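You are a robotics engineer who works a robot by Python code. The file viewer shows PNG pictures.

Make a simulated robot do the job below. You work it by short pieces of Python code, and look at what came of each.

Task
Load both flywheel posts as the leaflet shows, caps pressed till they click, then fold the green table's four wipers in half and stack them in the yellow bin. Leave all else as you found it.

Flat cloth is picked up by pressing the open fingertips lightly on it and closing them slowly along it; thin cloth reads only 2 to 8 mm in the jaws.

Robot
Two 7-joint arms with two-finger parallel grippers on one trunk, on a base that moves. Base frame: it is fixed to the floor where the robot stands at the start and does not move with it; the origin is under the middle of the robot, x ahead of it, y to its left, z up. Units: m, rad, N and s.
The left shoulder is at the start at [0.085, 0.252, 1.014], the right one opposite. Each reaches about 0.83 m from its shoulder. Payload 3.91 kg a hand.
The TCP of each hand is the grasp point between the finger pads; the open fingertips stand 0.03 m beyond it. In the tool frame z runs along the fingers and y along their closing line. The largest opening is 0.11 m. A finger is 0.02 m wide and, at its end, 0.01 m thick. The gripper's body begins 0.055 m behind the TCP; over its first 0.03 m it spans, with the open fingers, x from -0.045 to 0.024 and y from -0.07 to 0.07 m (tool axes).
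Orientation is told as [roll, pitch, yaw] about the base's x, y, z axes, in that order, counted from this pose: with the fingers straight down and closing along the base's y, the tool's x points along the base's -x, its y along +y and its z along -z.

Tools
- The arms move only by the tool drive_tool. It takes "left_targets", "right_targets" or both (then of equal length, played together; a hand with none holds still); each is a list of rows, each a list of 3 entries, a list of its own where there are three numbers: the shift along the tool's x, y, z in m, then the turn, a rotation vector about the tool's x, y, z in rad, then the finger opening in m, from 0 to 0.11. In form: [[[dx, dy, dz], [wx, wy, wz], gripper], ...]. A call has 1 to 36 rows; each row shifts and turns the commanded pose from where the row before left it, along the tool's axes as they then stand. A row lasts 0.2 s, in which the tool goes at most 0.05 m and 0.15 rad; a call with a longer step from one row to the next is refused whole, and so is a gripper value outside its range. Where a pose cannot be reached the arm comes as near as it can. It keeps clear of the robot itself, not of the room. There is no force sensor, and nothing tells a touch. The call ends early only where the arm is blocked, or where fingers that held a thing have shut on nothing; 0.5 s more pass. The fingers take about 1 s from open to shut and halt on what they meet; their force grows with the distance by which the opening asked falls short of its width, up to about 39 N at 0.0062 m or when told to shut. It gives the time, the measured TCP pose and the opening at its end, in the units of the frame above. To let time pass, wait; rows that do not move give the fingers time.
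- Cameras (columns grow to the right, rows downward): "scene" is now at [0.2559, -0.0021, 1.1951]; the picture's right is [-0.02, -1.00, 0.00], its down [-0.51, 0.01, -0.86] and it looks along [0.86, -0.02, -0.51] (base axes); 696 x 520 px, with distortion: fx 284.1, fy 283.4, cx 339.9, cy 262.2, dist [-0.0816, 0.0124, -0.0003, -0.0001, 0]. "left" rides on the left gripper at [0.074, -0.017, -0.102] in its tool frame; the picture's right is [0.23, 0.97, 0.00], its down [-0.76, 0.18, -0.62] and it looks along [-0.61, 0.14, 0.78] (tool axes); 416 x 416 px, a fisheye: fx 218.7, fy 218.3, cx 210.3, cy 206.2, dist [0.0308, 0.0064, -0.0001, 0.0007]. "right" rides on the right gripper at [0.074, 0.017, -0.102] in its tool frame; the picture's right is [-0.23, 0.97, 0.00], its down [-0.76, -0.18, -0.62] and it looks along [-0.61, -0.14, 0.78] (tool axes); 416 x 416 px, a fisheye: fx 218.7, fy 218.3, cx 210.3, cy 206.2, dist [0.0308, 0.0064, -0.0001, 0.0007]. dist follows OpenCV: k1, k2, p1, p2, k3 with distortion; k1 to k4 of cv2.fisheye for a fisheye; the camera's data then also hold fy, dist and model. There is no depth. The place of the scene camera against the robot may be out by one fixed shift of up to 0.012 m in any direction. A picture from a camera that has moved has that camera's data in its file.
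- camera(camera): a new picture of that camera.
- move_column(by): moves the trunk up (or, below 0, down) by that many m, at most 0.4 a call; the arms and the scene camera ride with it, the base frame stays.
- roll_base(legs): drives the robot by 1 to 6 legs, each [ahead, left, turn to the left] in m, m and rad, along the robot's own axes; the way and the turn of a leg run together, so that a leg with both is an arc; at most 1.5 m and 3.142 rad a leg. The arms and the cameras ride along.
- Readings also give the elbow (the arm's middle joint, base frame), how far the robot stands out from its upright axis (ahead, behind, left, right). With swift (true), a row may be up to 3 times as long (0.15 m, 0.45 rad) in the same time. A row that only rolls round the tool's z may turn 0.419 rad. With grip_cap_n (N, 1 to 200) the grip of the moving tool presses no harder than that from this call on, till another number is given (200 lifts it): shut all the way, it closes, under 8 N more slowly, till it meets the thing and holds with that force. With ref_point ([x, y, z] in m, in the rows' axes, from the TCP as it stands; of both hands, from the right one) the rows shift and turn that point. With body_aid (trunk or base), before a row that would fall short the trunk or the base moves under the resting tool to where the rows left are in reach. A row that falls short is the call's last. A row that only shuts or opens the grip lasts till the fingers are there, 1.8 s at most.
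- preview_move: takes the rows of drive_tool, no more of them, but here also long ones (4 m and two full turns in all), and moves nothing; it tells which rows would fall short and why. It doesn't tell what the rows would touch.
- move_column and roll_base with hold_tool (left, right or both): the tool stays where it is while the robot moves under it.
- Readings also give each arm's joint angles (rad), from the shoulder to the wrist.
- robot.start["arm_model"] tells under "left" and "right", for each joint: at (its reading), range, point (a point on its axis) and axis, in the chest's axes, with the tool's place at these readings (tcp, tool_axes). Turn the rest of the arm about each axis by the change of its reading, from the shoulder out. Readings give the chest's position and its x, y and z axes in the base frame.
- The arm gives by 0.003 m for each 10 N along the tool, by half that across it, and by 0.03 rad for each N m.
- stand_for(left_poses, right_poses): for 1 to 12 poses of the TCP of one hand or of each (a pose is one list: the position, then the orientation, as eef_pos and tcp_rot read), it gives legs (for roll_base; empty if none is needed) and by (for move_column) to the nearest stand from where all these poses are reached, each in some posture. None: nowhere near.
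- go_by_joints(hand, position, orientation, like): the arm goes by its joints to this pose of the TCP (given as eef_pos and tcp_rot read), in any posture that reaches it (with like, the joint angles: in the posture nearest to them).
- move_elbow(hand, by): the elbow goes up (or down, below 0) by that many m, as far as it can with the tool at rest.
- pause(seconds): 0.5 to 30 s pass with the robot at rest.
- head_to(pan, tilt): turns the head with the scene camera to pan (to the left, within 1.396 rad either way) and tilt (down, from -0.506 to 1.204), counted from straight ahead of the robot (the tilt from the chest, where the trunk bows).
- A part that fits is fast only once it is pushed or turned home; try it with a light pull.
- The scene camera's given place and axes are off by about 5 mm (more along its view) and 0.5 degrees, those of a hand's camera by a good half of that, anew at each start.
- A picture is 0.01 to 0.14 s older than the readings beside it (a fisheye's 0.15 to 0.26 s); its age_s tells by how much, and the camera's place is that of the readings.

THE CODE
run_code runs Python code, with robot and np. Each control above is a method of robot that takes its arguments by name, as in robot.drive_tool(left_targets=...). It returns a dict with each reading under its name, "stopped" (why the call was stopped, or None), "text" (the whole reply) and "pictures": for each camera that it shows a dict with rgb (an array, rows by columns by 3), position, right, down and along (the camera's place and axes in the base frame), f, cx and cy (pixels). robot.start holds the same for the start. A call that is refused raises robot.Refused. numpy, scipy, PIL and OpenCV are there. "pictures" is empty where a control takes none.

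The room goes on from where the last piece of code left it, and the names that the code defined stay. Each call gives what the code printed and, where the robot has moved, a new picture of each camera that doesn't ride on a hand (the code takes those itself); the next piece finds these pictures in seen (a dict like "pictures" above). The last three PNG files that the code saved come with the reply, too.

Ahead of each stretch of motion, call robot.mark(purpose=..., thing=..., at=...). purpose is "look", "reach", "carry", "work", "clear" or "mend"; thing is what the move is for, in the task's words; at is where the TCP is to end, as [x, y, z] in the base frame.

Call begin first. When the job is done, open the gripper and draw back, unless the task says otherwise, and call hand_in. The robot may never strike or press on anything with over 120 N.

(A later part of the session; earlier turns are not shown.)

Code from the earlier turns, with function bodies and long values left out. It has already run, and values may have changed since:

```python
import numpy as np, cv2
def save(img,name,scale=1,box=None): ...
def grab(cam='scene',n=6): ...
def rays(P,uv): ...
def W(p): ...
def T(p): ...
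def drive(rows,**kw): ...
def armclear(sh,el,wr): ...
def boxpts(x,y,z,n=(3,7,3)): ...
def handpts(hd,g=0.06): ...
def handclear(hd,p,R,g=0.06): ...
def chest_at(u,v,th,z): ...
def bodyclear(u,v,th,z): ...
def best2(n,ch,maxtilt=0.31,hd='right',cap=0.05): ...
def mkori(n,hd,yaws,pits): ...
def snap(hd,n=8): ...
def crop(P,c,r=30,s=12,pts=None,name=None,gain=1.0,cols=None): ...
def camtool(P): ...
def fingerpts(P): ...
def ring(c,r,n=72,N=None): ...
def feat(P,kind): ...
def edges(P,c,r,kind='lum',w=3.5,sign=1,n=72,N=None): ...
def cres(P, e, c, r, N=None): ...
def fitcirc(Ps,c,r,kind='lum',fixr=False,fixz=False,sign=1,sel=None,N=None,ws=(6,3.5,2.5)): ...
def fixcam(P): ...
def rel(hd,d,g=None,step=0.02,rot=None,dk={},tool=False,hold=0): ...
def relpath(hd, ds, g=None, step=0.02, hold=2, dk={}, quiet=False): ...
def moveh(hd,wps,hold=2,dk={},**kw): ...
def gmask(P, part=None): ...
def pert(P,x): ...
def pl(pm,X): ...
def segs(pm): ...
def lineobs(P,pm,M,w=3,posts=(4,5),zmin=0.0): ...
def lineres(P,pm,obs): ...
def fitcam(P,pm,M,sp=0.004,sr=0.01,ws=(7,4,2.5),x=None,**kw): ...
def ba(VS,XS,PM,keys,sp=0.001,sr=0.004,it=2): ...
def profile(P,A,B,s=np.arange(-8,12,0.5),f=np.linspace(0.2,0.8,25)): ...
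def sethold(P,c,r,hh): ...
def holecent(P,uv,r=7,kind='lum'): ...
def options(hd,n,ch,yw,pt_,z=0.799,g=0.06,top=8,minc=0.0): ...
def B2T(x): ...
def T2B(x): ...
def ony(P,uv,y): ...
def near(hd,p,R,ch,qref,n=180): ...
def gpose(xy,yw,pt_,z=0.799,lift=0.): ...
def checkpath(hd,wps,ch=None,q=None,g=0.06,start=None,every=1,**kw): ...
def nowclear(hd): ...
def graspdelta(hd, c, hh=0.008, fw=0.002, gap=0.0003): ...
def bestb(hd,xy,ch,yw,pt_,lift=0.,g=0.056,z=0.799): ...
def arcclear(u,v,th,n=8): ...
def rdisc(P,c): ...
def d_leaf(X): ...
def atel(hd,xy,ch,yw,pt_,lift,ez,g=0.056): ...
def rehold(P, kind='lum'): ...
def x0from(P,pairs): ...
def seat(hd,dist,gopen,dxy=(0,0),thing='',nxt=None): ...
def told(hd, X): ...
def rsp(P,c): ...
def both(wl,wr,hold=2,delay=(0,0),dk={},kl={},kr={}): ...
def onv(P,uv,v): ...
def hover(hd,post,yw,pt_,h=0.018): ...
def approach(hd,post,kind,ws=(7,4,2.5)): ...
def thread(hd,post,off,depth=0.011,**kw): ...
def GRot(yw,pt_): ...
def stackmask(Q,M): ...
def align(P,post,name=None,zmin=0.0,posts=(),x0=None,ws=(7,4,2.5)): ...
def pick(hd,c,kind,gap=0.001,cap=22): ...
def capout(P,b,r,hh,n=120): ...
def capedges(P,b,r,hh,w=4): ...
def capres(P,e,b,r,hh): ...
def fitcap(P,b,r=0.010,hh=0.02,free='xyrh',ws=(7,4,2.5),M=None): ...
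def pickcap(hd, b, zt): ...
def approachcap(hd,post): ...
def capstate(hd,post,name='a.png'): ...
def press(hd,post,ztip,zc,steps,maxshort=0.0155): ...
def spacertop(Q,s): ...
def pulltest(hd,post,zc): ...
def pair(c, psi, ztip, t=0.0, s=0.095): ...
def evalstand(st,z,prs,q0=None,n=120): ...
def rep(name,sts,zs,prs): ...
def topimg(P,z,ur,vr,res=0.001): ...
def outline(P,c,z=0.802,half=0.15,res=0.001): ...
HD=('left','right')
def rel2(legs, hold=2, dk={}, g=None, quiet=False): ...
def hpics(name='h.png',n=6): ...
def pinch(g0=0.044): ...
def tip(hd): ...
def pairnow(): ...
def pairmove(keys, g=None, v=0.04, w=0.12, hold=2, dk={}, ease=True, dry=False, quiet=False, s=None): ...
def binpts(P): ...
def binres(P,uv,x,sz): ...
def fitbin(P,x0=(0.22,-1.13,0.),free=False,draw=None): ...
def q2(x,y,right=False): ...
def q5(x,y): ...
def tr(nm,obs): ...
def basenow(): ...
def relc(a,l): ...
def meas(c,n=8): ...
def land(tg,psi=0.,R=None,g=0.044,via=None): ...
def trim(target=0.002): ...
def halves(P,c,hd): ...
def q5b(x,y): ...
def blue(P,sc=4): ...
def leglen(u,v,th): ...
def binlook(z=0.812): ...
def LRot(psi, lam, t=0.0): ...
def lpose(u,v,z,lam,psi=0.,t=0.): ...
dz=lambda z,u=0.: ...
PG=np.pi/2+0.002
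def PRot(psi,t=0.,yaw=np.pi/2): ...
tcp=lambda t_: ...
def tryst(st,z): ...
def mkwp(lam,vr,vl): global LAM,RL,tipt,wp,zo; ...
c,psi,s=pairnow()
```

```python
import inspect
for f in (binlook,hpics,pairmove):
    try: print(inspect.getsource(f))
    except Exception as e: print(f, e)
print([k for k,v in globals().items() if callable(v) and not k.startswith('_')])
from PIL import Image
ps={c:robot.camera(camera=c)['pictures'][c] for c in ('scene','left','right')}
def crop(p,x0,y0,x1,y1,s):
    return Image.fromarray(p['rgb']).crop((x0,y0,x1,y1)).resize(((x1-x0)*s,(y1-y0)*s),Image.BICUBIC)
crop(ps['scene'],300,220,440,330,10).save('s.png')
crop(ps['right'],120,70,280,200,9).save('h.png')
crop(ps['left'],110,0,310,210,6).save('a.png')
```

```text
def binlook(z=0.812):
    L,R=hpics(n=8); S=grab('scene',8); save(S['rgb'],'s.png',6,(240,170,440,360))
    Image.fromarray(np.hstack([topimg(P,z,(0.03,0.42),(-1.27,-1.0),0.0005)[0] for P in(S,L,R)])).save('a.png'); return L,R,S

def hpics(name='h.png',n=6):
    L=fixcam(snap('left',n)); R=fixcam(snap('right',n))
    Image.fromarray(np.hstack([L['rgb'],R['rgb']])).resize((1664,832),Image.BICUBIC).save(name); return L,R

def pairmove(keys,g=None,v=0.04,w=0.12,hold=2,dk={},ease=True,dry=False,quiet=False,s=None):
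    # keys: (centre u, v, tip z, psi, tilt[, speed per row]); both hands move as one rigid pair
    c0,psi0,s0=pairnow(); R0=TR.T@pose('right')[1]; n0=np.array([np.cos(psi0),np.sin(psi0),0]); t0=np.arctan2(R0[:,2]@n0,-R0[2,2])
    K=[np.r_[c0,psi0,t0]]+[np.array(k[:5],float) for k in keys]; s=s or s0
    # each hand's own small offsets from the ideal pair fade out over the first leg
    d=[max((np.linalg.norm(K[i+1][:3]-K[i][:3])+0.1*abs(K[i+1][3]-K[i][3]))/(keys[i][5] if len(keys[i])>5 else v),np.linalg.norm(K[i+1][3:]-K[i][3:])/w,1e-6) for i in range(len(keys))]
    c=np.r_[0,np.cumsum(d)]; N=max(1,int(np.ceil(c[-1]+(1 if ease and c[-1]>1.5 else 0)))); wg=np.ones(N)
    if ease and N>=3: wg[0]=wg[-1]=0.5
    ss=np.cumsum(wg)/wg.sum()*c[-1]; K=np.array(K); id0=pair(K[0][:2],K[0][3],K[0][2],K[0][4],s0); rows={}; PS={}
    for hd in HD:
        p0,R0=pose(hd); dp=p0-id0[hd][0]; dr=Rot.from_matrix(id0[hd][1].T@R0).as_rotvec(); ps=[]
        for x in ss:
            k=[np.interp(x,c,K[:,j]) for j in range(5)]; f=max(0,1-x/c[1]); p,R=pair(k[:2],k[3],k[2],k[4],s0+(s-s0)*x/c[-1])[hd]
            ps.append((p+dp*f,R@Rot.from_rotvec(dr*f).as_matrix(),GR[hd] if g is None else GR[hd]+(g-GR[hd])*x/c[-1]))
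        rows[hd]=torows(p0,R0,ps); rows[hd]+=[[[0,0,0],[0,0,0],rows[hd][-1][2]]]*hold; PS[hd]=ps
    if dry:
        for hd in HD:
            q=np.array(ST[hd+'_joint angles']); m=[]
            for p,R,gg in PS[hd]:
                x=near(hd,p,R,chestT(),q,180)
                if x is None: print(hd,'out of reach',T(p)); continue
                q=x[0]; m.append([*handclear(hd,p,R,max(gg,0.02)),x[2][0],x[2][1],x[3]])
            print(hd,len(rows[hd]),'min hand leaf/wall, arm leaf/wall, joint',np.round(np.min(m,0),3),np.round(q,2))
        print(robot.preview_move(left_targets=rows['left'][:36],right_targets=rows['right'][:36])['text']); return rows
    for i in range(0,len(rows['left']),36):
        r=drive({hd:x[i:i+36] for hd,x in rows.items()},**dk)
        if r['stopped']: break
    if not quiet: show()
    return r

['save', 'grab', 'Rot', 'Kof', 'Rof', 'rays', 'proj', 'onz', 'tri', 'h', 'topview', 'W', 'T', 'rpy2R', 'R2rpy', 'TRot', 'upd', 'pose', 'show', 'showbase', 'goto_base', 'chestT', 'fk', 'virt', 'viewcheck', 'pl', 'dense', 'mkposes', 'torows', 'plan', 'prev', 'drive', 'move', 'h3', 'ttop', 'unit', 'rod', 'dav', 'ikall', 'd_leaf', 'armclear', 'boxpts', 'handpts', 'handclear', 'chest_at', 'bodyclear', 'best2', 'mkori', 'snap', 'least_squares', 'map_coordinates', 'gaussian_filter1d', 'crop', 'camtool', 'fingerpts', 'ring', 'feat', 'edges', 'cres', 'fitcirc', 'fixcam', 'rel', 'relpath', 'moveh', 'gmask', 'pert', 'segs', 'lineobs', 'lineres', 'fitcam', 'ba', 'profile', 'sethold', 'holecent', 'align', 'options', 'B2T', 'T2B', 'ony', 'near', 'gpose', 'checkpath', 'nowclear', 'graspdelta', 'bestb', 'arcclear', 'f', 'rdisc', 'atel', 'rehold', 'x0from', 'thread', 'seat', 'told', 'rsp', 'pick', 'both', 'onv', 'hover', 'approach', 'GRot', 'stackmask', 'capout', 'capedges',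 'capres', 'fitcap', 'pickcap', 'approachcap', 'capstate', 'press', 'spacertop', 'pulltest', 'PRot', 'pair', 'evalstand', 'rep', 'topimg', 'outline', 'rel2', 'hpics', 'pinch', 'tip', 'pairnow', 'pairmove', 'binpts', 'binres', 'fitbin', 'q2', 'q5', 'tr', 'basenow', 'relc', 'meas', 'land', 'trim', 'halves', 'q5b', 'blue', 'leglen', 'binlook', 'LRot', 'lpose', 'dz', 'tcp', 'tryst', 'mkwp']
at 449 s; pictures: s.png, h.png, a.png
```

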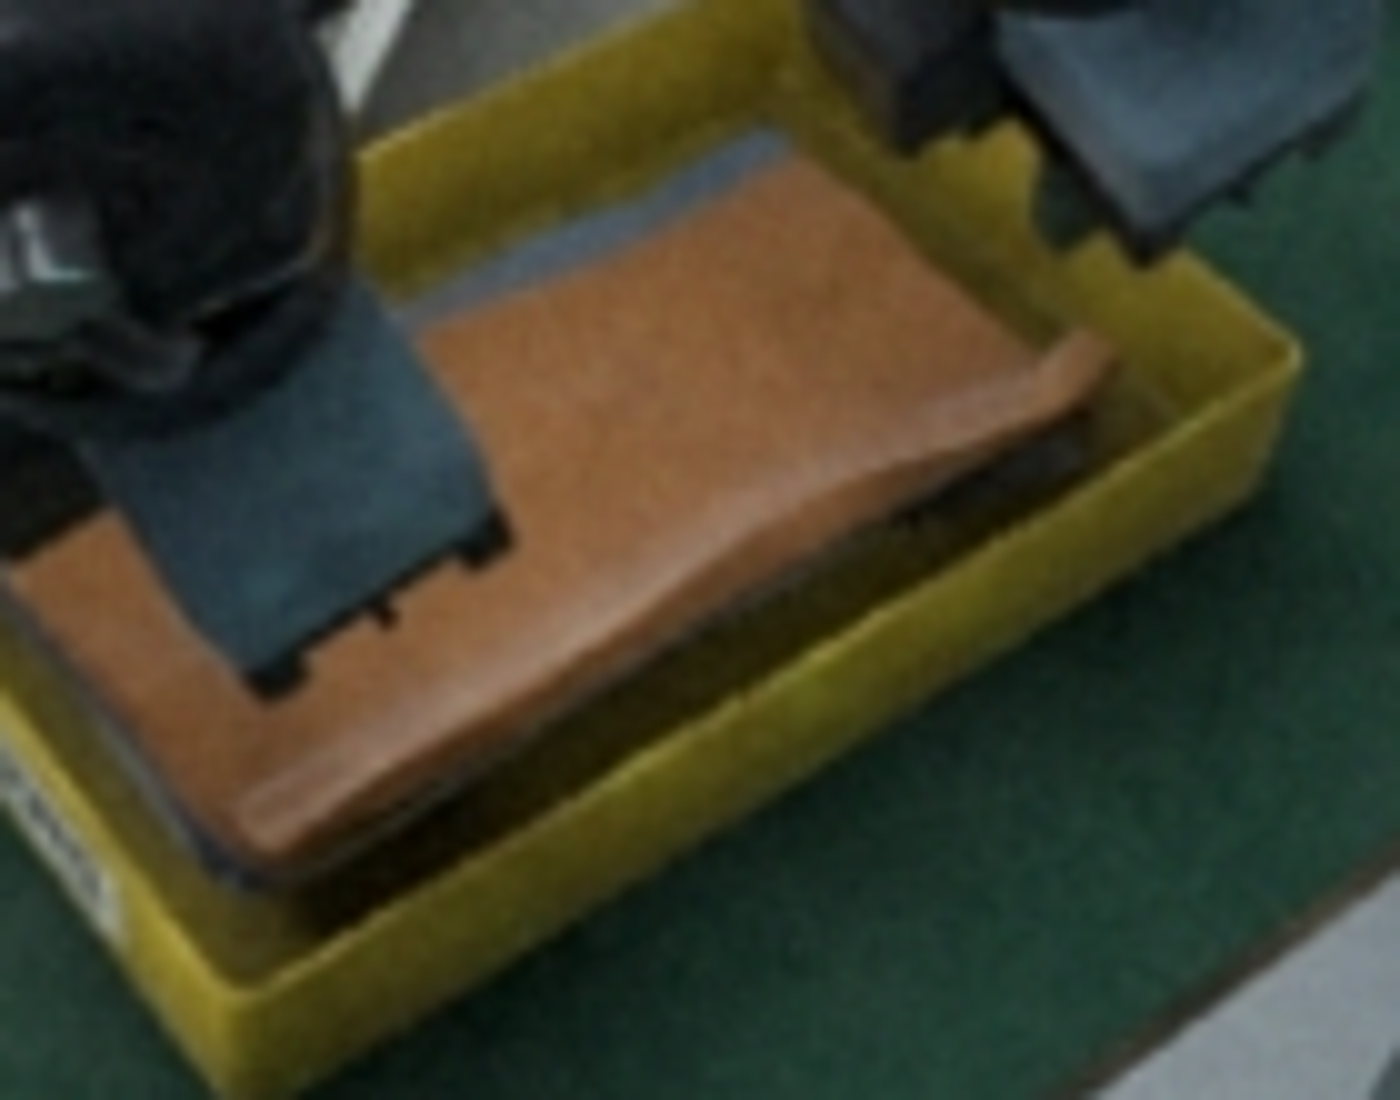

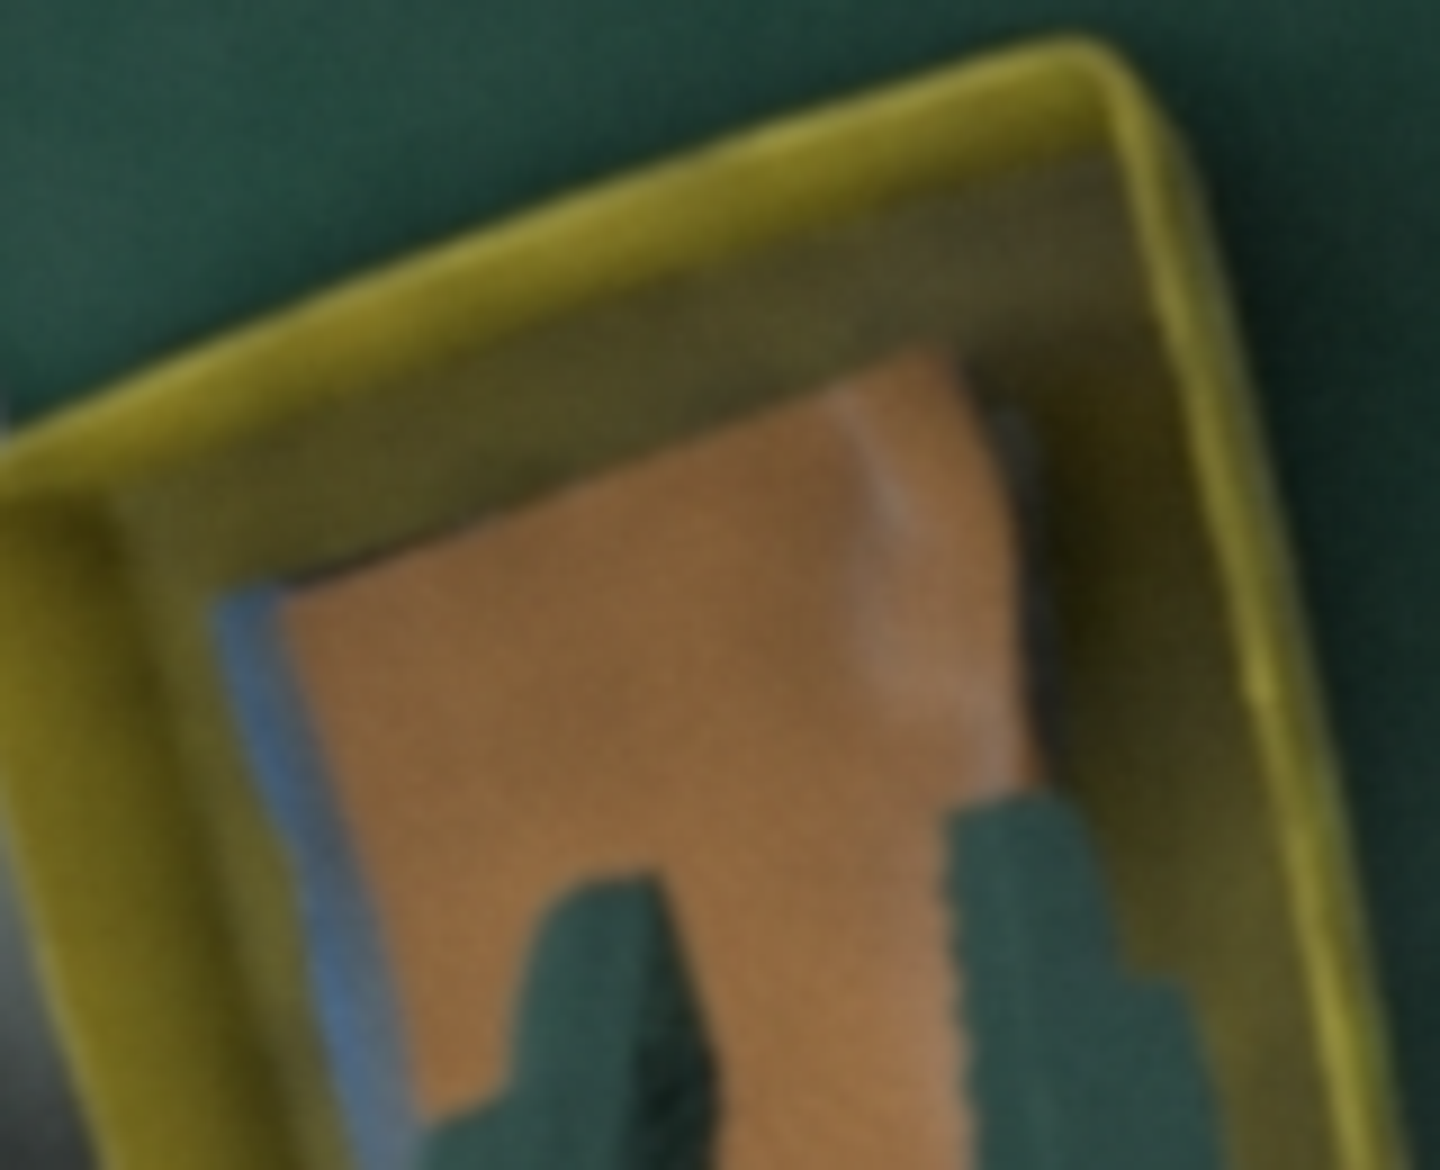

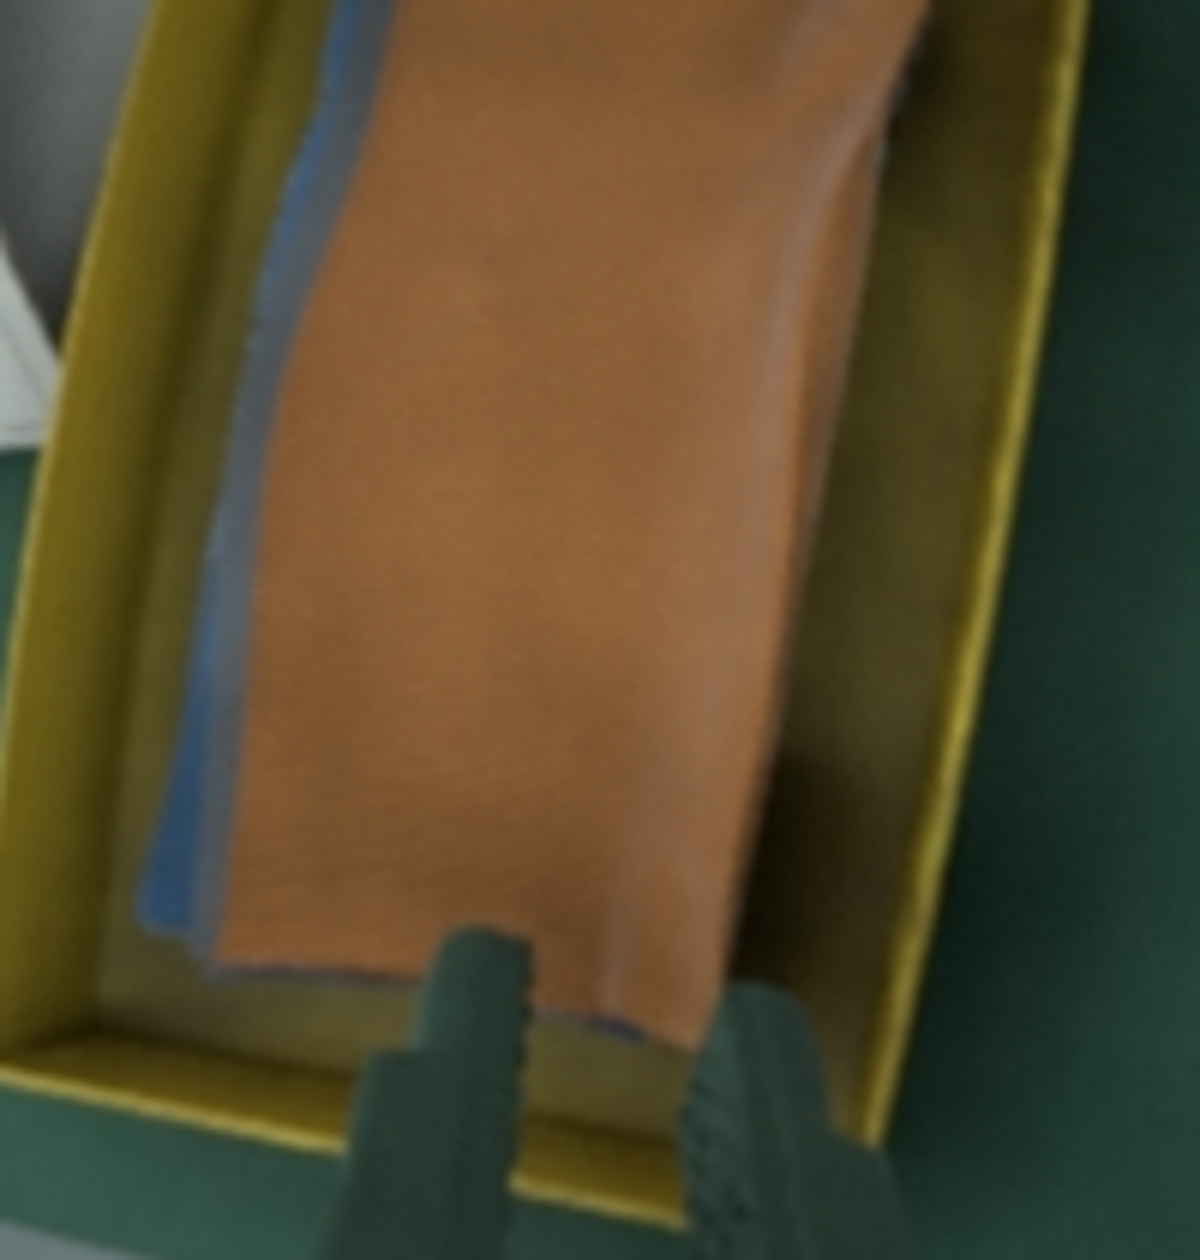

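```python
L,R,S=binlook(0.822)
def sp(x,y): return (300+x/10-0.5,220+y/10-0.5)
def rp(x,y): return (120+x/9-0.5,70+y/9-0.5)
def lp(x,y): return (110+x/6-0.5,0+y/6-0.5)
def tri2(obs):
    A=np.zeros((3,3));b=np.zeros(3)
    for P,px in obs:
        d=np.array(rays(P,[px])).reshape(-1,3)[0]; d=d/np.linalg.norm(d); M=np.eye(3)-np.outer(d,d); A+=M; b+=M@np.array(P['position'])
    X=np.linalg.solve(A,b)
    res=[]
    for P,px in obs:
        d=np.array(rays(P,[px])).reshape(-1,3)[0]; d=d/np.linalg.norm(d); M=np.eye(3)-np.outer(d,d); res.append(np.linalg.norm(M@(X-P['position'])))
    return np.round(T(X),4),np.round(res,4)
print('far hem corner',tri2([(S,sp(795,155)),(R,rp(280,595))]))
print('far fold top',tri2([(S,sp(1085,330)),(R,rp(850,385))]))
print('far fold outer',tri2([(S,sp(1118,358)),(R,rp(945,345))]))
print('rim corner',tri2([(S,sp(1297,355)),(R,rp(1085,45))]))
print('near fold',tri2([(S,sp(270,852)),(L,lp(705,1050))]))
print('near fold top',tri2([(S,sp(238,808)),(L,lp(612,1012))]))
print('near hem',tri2([(S,sp(5,575)),(L,lp(218,965))]))
```

```text
far hem corner (array([ 0.3514, -1.0628,  0.8004]), array([0.0066, 0.0066]))
far fold top (array([ 0.3489, -1.1766,  0.8328]), array([0.0057, 0.0057]))
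far fold outer (array([ 0.3498, -1.1891,  0.8328]), array([0.0067, 0.0067]))
rim corner (array([ 0.3779, -1.2189,  0.8456]), array([0.0054, 0.0054]))
near fold (array([ 0.0972, -1.1906,  0.8354]), array([0.0071, 0.0071]))
near fold top (array([ 0.1001, -1.1706,  0.8249]), array([0.0063, 0.0063]))
near hem (array([ 0.0929, -1.0755,  0.8106]), array([0.0073, 0.0073]))
at 449 s; pictures: h.png, s.png, a.png
```

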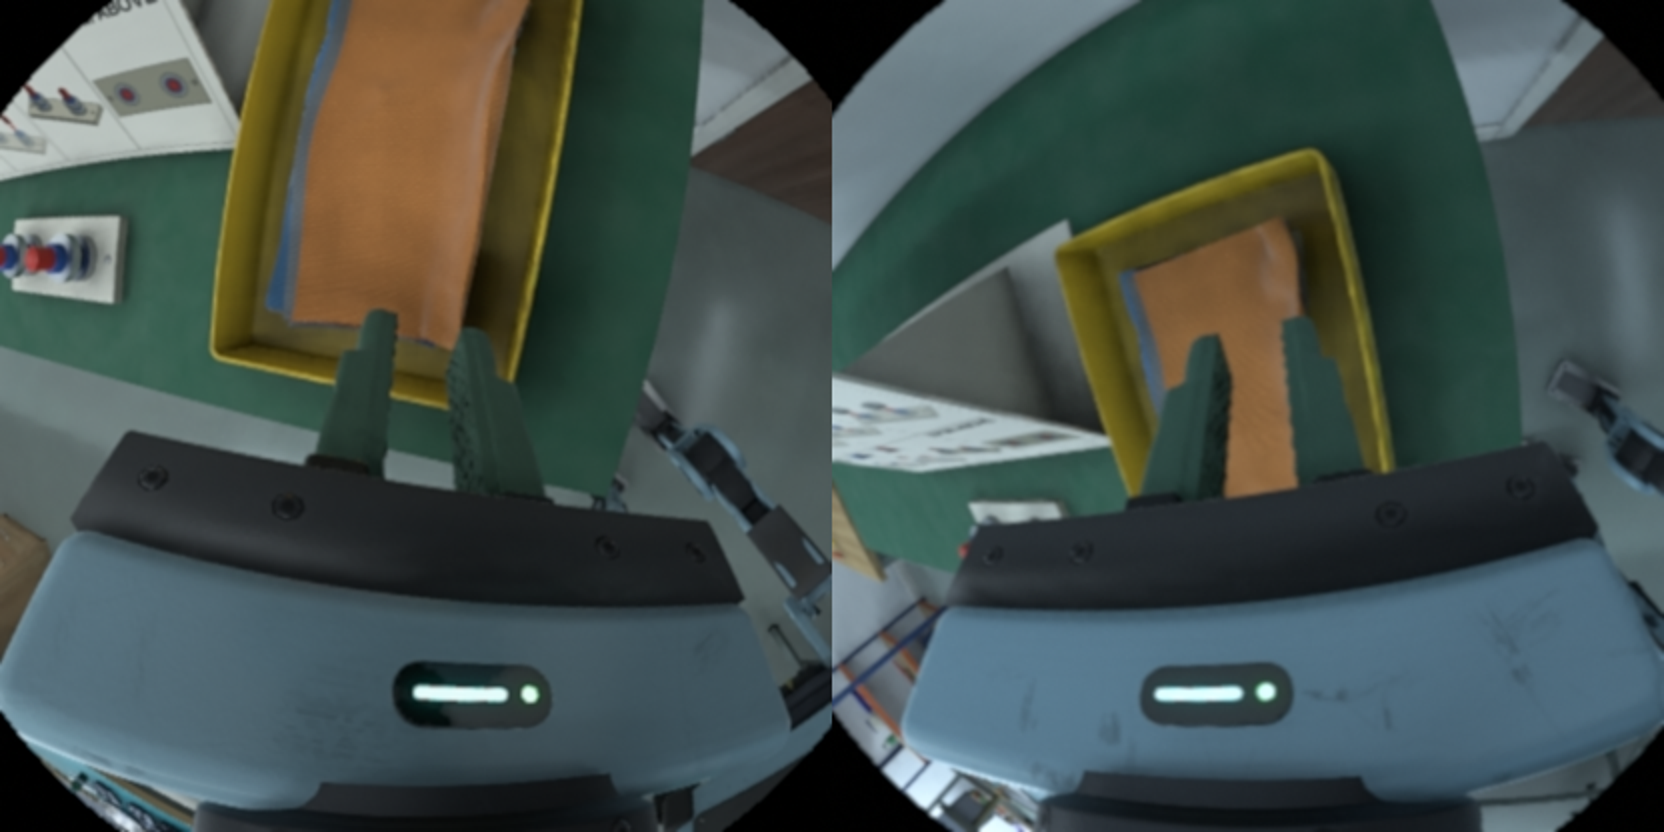

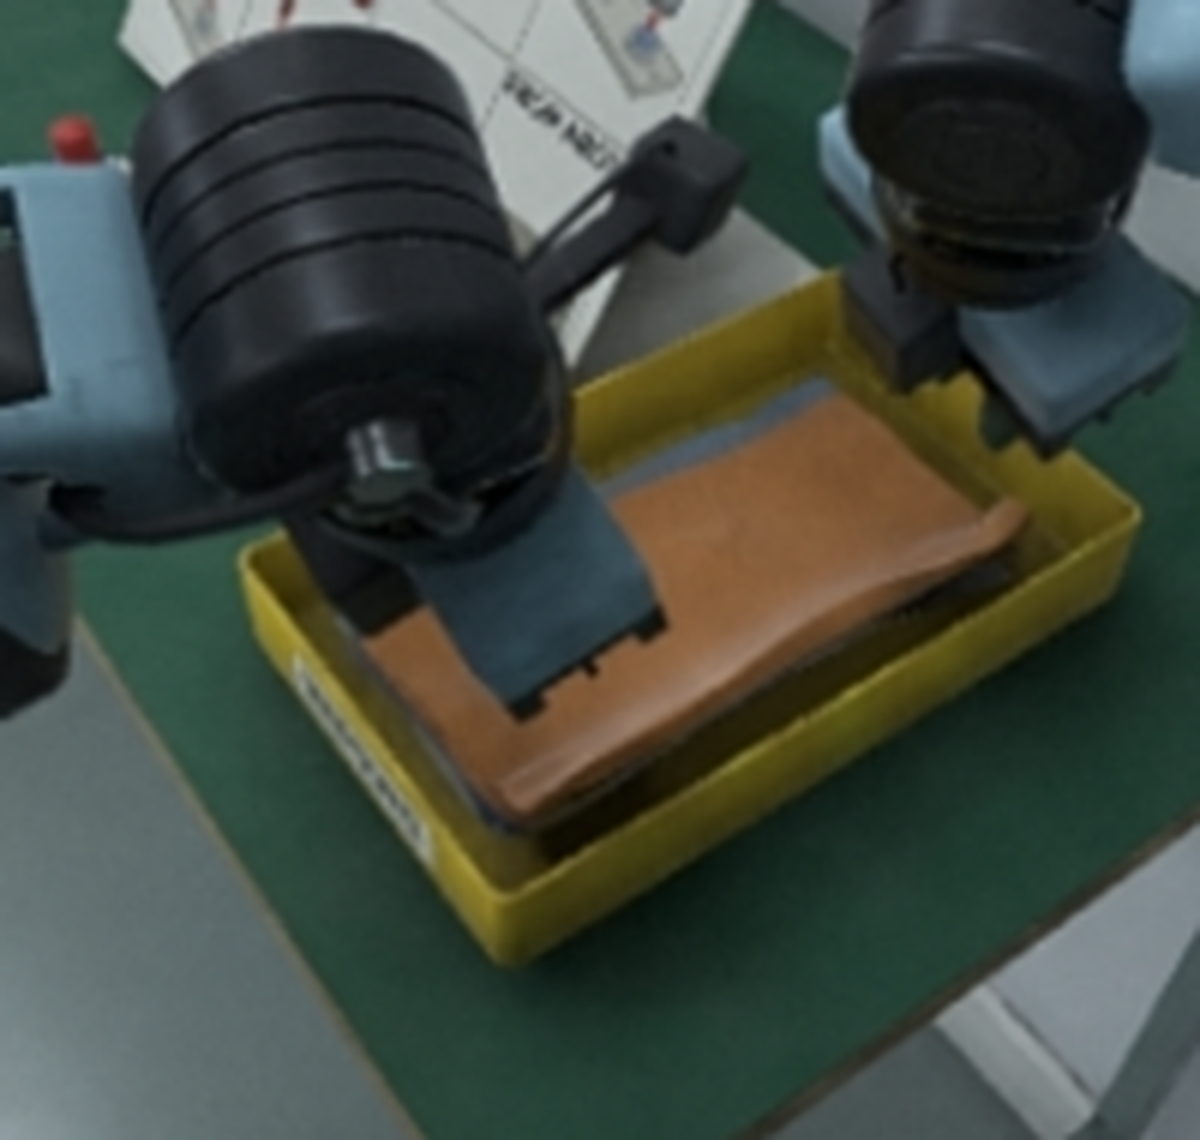

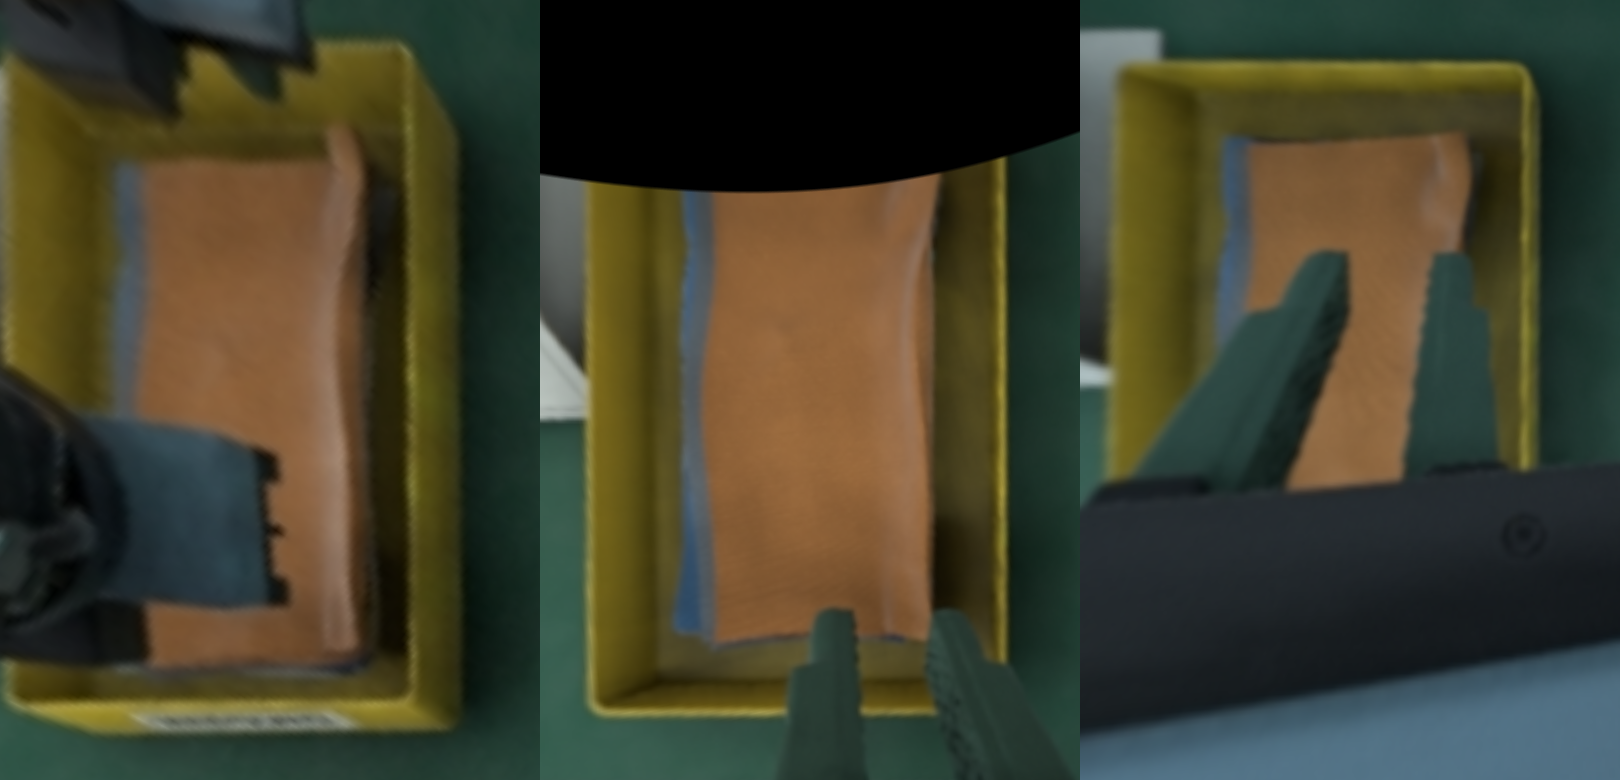

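```python
cu,cv=relc(0.43,0.02)
print(cu,cv,basenow())
keys=[(cu,cv,0.97,basenow()[2]+0.15,0.3,0.04)]
rows=pairmove(keys,g=0.044,dry=True)
```

```text
0.029319747757341162 -1.2365842890158527 [-0.1604 -1.623   1.068 ]
left 9 min hand leaf/wall, arm leaf/wall, joint [0.217 0.415 0.351 0.498 0.189] [ 1.58  0.8  -1.28  2.32 -2.03  1.42  0.  ]
right 9 min hand leaf/wall, arm leaf/wall, joint [0.153 0.238 0.247 0.159 0.228] [ 1.99  0.27 -1.71  1.95  1.28 -1.78 -0.01]
every row is in reach
at 449 s; pictures: scene
```

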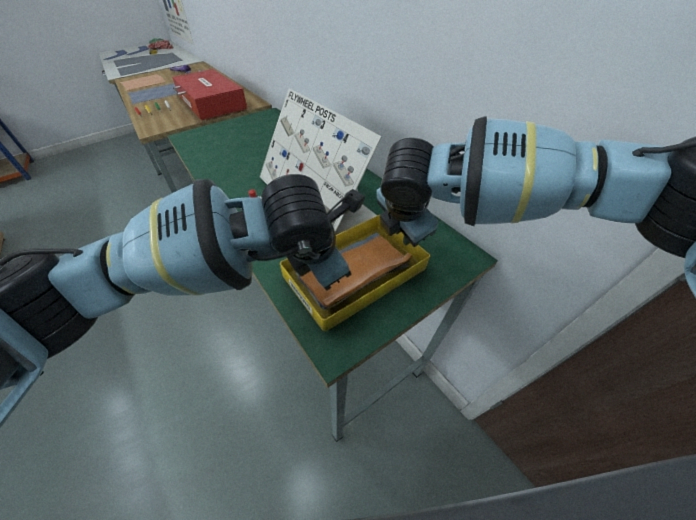

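```python
cu,cv=relc(0.41,0.02)
keys=[(cu,cv,0.975,basenow()[2]+0.15,0.3,0.04)]
rows=pairmove(keys,g=0.044,dry=True)
pv=robot.preview_move(left_targets=rows['left'],right_targets=rows['right'])['text']
if 'every row is in reach' in pv:
    psi=basenow()[2]+0.15
    pr=pair(np.array([cu,cv]),psi,0.975,0.3,0.09)['right'][0]
    print(pr)
    robot.mark(purpose="clear", thing="wipers in the yellow bin", at=[float(x) for x in pr])
    r=pairmove(keys,g=0.044)
    L,R=hpics(n=8); S=grab('scene',8); save(S['rgb'],'s.png',5,(180,80,460,360))
```

```text
left 9 min hand leaf/wall, arm leaf/wall, joint [0.219 0.415 0.353 0.499 0.12 ] [ 1.55  0.8  -1.24  2.39 -2.04  1.47  0.05]
right 9 min hand leaf/wall, arm leaf/wall, joint [0.154 0.239 0.249 0.159 0.229] [ 2.02  0.27 -1.72  2.02  1.32 -1.78  0.06]
every row is in reach
[ 0.792  -0.8498  1.0019]
left T [-0.0775 -1.2265  1.0031] rpy [-0.316  0.333  2.681] open 0.0449 elbow [-0.4403 -1.1422  1.122 ] q [1.604, 0.812, -1.3, 2.388, -2.023, 1.429, 0.056]
right T [ 0.0914 -1.2888  1.0025] rpy [-0.318  0.333  2.675] open 0.0452 elbow [ 0.2846 -1.4444  1.2391] q [2.082, 0.253, -1.785, 2.009, 1.356, -1.712, 0.079]
at 451 s; pictures: scene, h.png, s.png
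```

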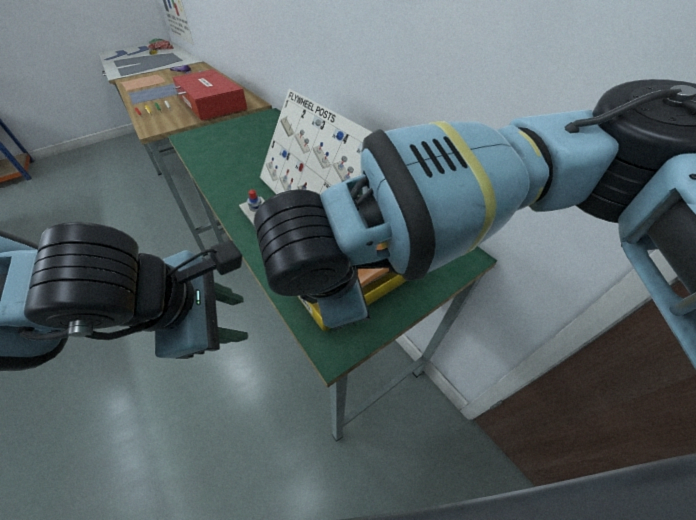

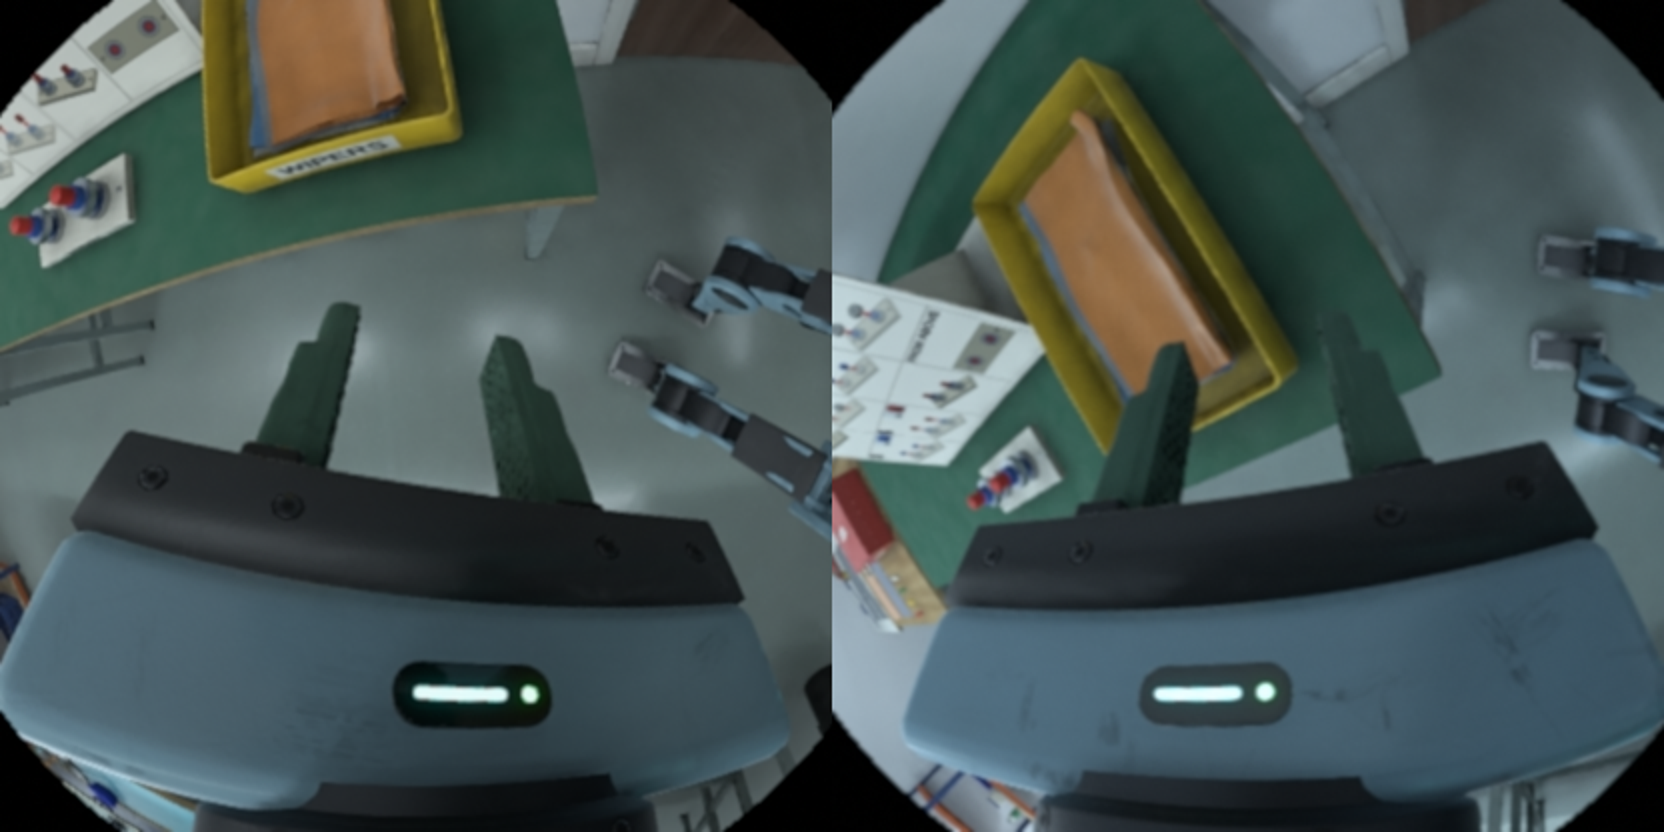

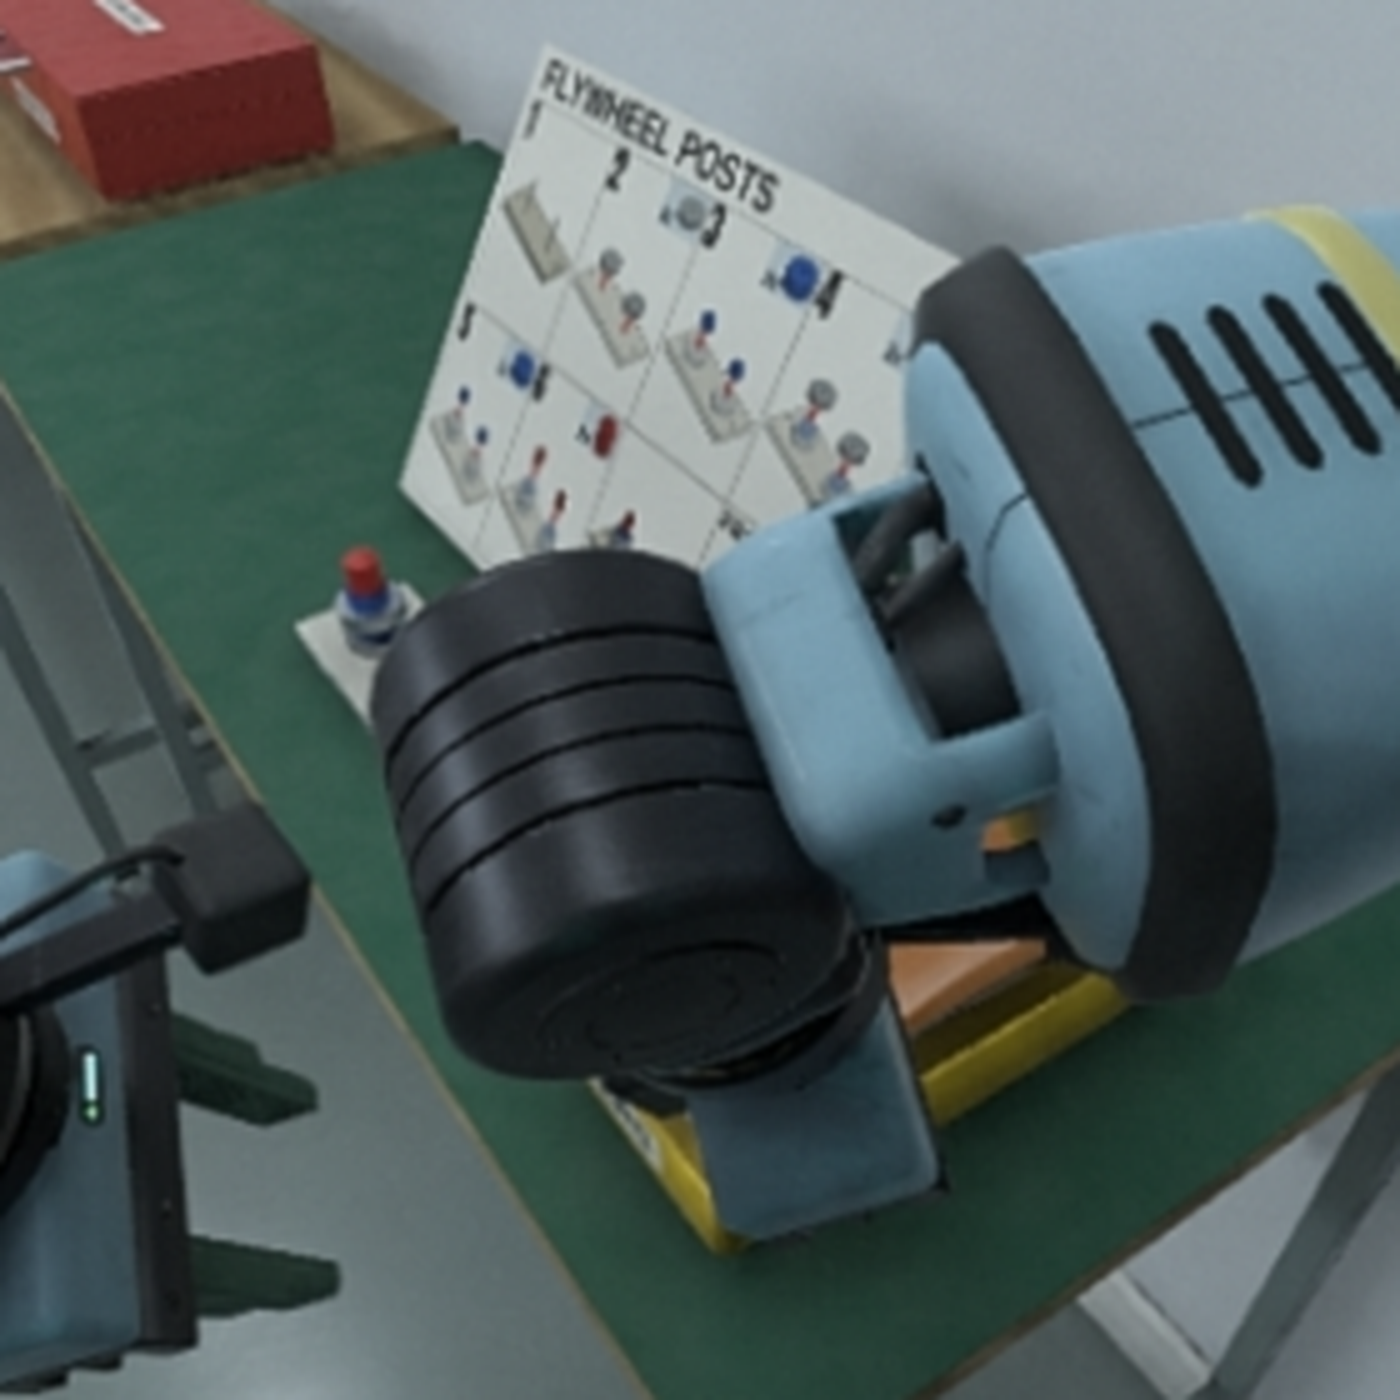

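```python
L,R=hpics(n=12)
crop(L,95,0,245,105,10).save('a.png')
crop(R,60,20,250,260,6).save('s.png')
crop(L,0,65,80,140,12).save('h.png')
```

```text
at 451 s; pictures: a.png, s.png, h.png
```

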